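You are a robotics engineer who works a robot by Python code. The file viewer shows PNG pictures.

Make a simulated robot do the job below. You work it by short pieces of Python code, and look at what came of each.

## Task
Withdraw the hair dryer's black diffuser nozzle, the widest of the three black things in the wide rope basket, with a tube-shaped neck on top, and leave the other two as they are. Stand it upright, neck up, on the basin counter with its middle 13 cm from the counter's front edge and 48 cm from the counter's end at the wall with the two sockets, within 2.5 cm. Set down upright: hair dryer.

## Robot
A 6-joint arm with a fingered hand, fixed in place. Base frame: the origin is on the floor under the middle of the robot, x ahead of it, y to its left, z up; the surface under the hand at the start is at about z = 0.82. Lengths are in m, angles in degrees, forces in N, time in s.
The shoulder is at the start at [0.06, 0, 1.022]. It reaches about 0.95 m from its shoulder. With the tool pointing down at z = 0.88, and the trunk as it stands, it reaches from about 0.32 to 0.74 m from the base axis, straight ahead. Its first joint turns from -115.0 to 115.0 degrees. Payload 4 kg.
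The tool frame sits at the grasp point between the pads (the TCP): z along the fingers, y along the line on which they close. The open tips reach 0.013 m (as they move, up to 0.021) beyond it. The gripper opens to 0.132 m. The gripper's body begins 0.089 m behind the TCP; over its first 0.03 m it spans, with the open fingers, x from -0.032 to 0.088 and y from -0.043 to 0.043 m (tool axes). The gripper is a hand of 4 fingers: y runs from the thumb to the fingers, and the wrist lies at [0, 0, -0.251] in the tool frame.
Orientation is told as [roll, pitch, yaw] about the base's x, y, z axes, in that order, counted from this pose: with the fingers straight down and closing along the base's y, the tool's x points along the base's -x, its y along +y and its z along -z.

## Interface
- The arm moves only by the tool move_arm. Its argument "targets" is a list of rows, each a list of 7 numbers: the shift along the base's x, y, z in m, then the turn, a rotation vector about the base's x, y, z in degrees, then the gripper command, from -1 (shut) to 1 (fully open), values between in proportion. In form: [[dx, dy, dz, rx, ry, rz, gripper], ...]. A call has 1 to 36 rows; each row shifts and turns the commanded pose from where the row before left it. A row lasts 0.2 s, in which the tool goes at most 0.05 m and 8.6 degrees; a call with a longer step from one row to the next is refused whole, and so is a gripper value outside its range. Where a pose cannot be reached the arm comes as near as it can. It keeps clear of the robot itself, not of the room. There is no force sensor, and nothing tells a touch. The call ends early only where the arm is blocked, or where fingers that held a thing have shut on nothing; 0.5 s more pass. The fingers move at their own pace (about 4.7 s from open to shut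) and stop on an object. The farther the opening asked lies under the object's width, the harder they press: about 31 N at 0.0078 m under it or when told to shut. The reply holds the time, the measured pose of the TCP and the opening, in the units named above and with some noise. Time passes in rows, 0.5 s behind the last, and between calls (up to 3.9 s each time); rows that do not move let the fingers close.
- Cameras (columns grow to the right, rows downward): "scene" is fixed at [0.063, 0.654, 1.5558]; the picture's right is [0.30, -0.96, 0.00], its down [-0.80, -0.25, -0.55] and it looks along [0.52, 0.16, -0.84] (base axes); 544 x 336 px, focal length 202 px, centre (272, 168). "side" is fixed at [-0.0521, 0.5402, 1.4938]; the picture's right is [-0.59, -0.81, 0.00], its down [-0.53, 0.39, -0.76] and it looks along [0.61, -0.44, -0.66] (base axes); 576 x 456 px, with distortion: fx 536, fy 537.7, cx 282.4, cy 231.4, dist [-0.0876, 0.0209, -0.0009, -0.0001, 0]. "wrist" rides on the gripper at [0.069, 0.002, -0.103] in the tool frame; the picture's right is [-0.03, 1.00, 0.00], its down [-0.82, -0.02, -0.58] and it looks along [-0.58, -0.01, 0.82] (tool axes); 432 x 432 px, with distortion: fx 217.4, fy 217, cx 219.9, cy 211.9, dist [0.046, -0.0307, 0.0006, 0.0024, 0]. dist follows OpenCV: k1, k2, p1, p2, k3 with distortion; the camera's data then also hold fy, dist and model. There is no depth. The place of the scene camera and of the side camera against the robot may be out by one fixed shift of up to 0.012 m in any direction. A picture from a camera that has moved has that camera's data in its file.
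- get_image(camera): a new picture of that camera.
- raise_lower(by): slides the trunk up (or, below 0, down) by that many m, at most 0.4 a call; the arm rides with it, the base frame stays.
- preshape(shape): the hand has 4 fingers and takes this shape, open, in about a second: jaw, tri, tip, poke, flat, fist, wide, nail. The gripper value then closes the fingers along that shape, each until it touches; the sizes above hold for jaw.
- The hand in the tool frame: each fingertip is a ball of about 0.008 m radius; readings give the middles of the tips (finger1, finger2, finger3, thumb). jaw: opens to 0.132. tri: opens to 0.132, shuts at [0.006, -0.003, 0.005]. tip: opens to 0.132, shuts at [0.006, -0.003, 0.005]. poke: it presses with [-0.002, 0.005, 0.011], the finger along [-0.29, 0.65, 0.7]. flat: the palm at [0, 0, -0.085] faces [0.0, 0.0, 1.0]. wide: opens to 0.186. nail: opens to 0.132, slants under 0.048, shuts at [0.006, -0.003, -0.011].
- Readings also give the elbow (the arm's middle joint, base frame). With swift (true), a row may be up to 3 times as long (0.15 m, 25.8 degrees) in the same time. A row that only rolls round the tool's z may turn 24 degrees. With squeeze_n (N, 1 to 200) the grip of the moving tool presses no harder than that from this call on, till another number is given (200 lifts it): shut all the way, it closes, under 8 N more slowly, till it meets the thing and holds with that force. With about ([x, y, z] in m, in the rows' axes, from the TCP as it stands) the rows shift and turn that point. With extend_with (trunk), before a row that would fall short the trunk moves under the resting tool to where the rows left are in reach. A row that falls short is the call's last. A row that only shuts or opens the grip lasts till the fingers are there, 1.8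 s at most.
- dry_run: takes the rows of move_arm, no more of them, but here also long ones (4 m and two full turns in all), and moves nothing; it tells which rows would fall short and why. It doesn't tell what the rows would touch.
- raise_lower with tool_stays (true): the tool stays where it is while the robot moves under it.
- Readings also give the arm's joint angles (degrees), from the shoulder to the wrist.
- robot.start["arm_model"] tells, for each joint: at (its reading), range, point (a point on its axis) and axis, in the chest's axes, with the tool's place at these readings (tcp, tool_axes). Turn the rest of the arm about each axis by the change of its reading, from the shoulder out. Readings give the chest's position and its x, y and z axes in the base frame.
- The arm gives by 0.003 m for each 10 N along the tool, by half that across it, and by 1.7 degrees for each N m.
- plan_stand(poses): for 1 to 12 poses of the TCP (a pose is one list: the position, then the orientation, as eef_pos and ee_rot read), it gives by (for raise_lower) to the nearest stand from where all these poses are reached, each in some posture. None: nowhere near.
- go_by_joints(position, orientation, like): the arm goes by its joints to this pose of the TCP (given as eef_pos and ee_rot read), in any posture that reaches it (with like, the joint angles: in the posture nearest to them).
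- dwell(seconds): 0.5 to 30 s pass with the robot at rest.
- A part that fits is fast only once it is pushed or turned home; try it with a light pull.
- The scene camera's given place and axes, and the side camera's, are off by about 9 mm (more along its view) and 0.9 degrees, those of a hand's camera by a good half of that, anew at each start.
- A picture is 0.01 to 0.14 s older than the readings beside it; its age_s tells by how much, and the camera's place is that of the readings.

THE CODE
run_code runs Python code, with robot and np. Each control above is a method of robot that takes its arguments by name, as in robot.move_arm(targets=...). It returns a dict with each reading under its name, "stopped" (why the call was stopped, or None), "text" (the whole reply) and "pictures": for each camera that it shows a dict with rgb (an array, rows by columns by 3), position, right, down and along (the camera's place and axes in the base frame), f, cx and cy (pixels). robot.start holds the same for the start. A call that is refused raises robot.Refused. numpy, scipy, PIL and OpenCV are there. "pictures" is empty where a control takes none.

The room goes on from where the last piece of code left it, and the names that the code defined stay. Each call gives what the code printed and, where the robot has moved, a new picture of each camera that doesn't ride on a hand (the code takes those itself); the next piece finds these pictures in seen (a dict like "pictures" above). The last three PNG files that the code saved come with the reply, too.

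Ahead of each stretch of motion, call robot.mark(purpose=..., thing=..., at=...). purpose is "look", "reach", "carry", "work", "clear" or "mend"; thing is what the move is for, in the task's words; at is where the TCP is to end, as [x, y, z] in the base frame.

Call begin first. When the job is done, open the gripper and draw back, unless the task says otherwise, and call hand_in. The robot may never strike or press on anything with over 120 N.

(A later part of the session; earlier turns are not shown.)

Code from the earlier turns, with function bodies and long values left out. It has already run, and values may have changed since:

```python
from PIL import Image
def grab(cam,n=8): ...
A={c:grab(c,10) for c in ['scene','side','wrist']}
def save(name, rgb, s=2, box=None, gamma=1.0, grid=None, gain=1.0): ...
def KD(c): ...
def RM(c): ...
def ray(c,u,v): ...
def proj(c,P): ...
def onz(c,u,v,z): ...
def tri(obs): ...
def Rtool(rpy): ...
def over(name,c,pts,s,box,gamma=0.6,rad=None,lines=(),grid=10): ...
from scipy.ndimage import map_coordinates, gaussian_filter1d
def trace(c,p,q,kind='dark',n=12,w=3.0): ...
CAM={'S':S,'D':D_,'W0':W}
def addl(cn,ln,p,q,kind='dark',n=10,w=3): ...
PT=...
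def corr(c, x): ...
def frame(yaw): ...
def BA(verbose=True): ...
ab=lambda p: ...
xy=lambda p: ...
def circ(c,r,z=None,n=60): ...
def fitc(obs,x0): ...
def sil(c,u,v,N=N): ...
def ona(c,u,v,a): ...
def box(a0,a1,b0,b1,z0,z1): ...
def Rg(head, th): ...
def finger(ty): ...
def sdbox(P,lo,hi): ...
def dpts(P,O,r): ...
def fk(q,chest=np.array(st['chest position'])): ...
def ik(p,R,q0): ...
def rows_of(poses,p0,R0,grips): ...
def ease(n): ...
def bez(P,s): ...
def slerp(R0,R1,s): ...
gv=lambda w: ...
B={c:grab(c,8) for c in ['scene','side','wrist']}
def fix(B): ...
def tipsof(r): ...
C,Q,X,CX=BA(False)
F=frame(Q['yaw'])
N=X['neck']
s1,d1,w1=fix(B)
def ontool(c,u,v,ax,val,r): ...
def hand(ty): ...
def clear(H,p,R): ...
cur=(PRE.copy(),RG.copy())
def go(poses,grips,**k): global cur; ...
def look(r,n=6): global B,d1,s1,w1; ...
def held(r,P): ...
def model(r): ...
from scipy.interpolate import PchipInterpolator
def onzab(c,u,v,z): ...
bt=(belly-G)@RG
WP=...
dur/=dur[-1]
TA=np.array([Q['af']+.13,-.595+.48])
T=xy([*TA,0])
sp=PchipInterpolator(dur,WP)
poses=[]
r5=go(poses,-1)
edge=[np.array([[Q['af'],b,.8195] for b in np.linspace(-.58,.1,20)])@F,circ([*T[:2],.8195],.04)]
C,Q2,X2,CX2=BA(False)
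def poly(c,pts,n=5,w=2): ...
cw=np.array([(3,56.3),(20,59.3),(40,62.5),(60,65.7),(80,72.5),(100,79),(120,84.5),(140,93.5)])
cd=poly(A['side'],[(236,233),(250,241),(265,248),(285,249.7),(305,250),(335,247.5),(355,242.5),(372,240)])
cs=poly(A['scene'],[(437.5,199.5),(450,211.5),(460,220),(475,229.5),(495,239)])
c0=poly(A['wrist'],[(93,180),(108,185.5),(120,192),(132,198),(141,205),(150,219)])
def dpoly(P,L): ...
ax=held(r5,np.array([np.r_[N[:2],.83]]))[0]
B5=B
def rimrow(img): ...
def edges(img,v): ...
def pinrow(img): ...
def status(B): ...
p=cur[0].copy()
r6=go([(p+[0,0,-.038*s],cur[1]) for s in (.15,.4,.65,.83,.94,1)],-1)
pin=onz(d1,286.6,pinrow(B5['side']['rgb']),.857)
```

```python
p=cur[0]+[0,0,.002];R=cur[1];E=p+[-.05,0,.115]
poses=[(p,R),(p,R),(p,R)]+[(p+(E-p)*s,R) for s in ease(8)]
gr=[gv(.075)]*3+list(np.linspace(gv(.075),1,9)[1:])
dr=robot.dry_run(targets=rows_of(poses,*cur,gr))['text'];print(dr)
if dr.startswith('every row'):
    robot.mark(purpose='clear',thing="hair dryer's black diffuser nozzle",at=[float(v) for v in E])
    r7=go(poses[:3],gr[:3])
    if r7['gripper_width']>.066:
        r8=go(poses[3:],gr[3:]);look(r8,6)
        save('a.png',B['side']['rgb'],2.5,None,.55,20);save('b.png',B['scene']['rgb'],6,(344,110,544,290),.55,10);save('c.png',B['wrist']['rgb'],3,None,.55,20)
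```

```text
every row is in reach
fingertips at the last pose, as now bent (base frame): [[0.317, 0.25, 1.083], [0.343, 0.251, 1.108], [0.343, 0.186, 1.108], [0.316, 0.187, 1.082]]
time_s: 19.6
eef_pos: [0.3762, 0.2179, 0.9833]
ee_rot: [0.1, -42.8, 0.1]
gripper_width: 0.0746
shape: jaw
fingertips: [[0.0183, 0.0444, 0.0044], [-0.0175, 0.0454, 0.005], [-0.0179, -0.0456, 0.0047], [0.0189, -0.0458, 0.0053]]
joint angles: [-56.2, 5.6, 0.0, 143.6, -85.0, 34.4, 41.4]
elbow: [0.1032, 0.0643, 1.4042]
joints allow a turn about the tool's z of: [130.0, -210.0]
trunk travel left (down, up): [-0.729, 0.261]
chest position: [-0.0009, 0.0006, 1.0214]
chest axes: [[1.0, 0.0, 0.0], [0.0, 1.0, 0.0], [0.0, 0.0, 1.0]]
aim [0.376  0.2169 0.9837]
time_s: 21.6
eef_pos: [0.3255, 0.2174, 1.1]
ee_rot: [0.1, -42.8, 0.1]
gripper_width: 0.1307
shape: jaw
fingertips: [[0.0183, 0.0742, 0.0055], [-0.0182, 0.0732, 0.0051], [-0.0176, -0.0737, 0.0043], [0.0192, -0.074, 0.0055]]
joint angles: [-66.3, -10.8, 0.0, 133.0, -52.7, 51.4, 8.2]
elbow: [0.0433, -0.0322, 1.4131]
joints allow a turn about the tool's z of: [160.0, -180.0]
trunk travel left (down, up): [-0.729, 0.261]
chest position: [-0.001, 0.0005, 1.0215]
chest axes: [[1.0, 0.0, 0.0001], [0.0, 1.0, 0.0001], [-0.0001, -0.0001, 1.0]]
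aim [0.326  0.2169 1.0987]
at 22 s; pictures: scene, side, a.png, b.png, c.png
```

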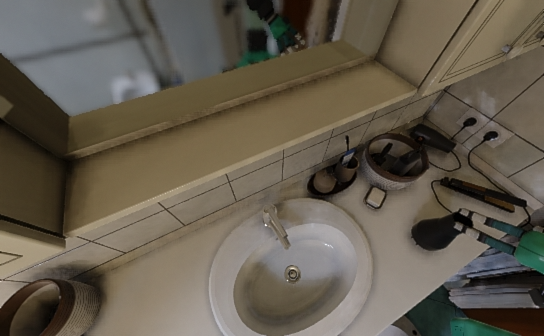

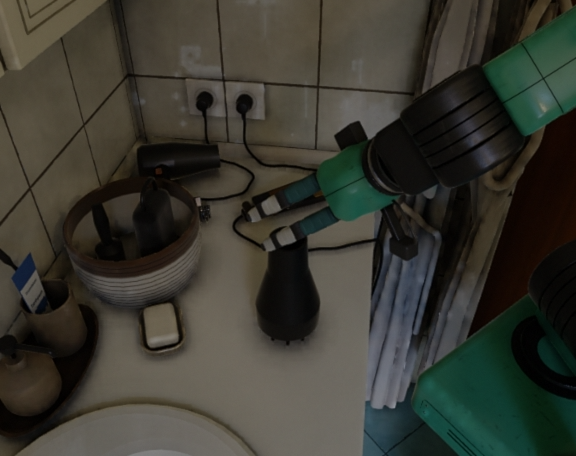

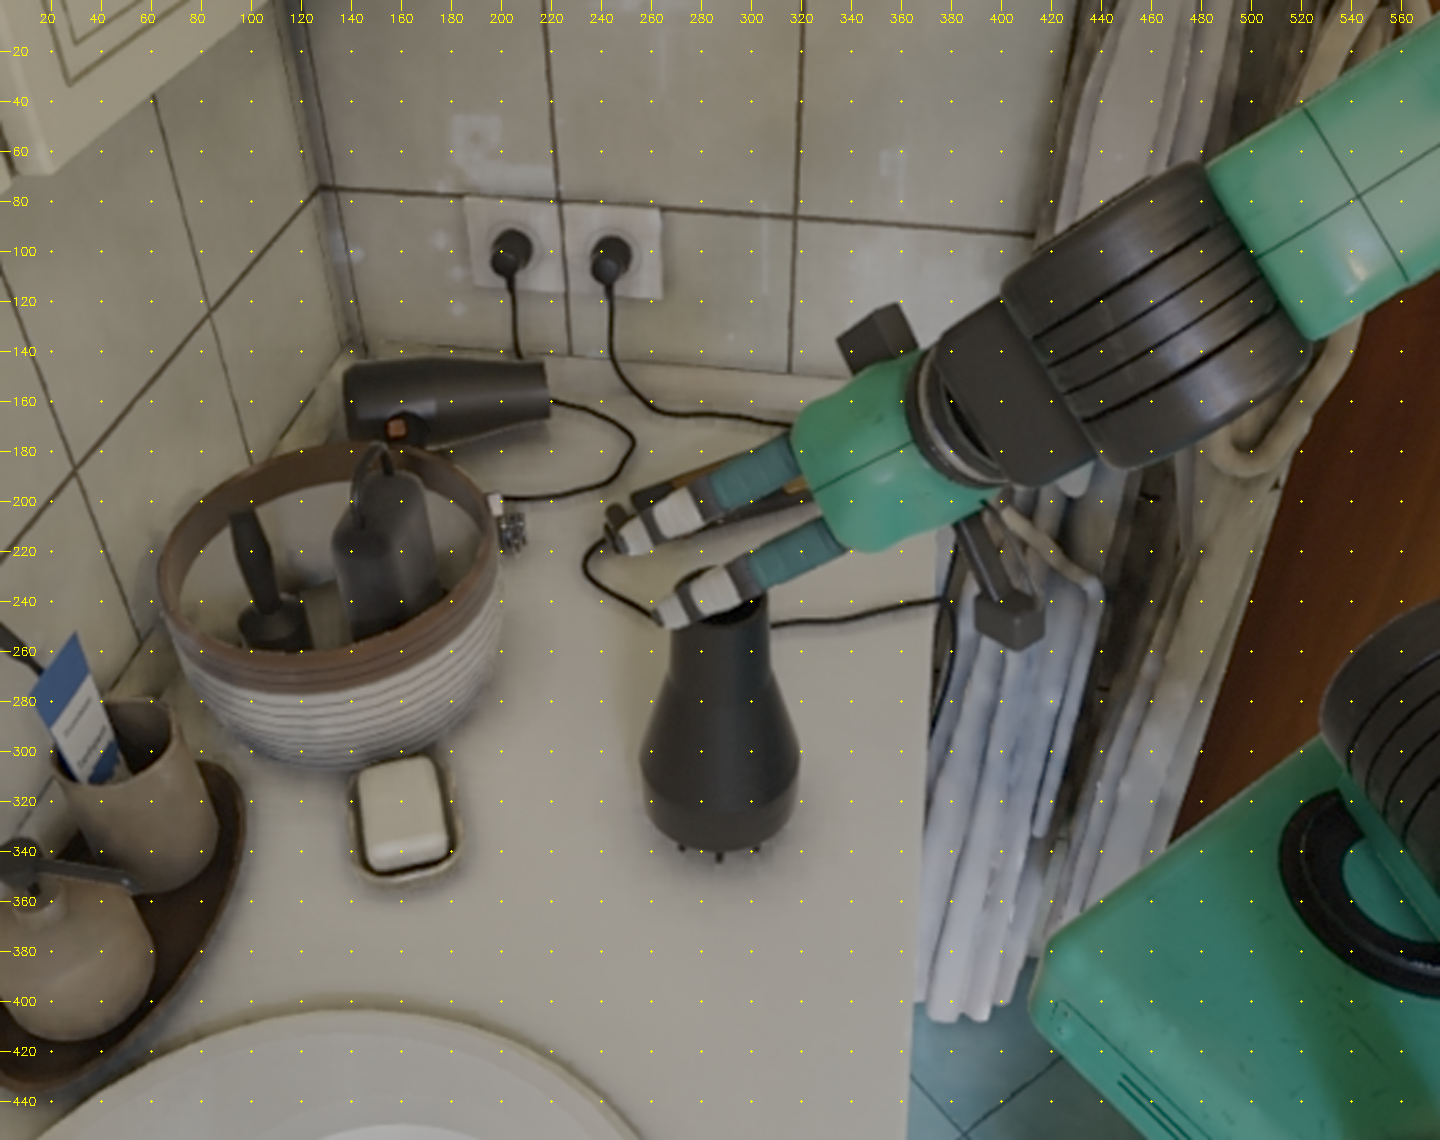

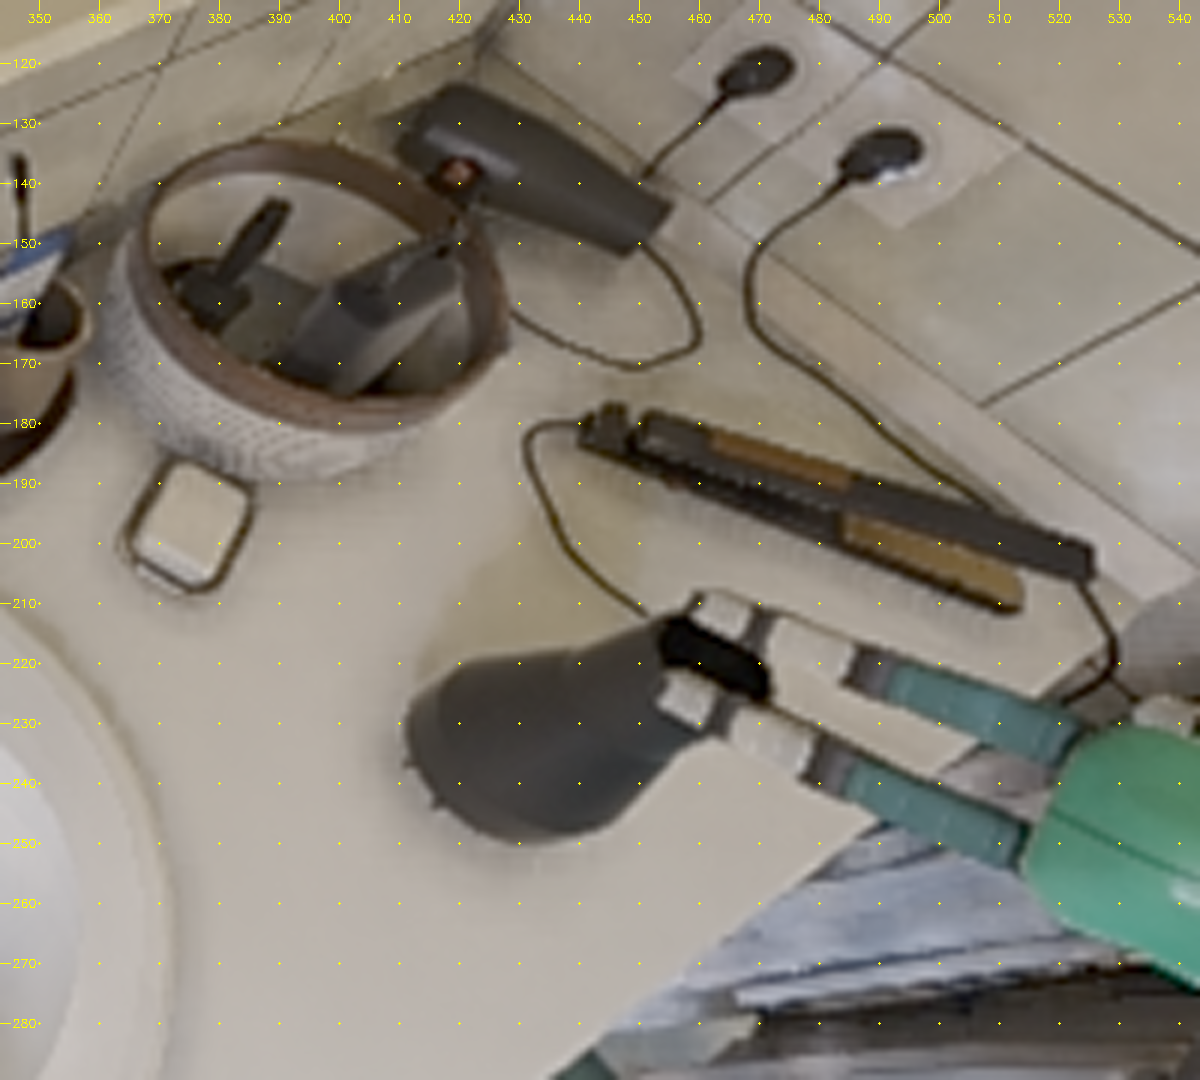

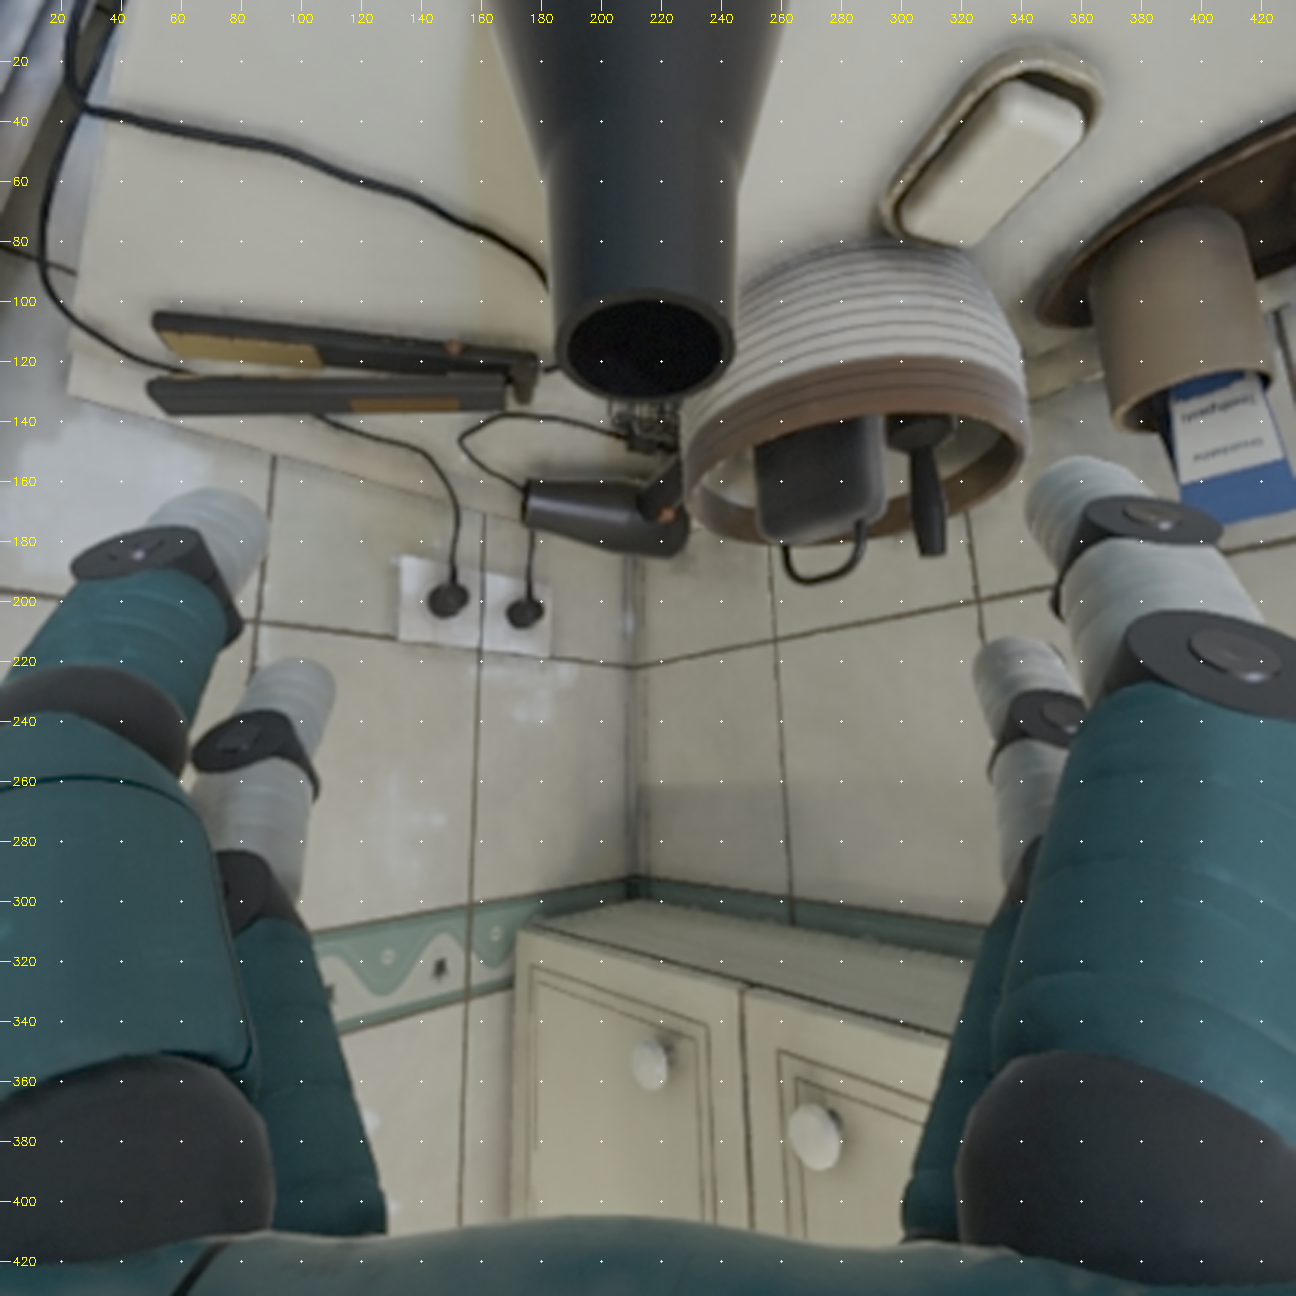

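```python
p,e=tri([(w1,214.5,115.5),(d1,287.2,238),(s1,462,220)]);a=ab(p)
print('neck',p,e,'from front',a[0]-Q['af'],'from wall',a[1]-Q['bw'])
c,e=tri([(w1,22.7,131),(C['D'],376,154),(s1,544,204.5)]);print('counter end (top of upstand)',ab(c),e,'dist',a[1]-ab(c)[1])
c,e=tri([(w1,23.5,117),(C['D'],375.5,170),(s1,534,209.5)]);print('foot of upstand',ab(c),e,'dist',a[1]-ab(c)[1])
i0=save('t.png',A['side']['rgb'],4,(50,135,230,320),.5,10);i1=save('t.png',B['side']['rgb'],4,(50,135,230,320),.5,10)
Image.fromarray(np.hstack([i0,i1])).save('t.png')
```

```text
neck [0.3804 0.2153 1.0047] [array([-0.1,  1.3]), array([0.7, 0.6]), array([-0.3, -0.2])] from front 0.129553571556436 from wall 0.4845693815093948
counter end (top of upstand) [ 0.2958 -0.6026  0.8437] [array([ 0.7, -0.1]), array([ 0.2, -0. ]), array([0.4, 0.1])] dist 0.4857942500046211
foot of upstand [ 0.2941 -0.5807  0.8193] [array([ 1.5, -0.9]), array([ 0.1, -1.3]), array([0.6, 0.5])] dist 0.463829723393491
at 22 s; pictures: t.png
```

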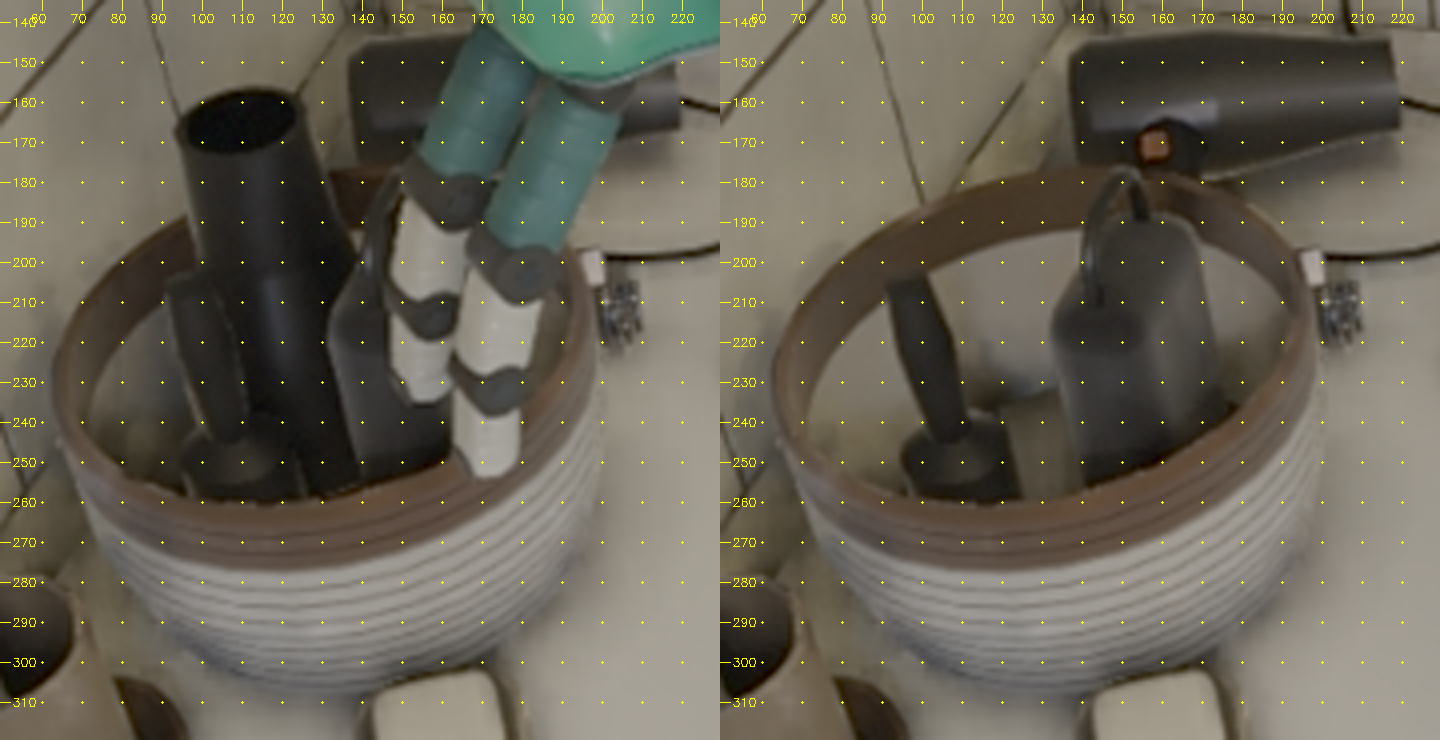

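Request:
hand_in()

```text
Handed in.
```

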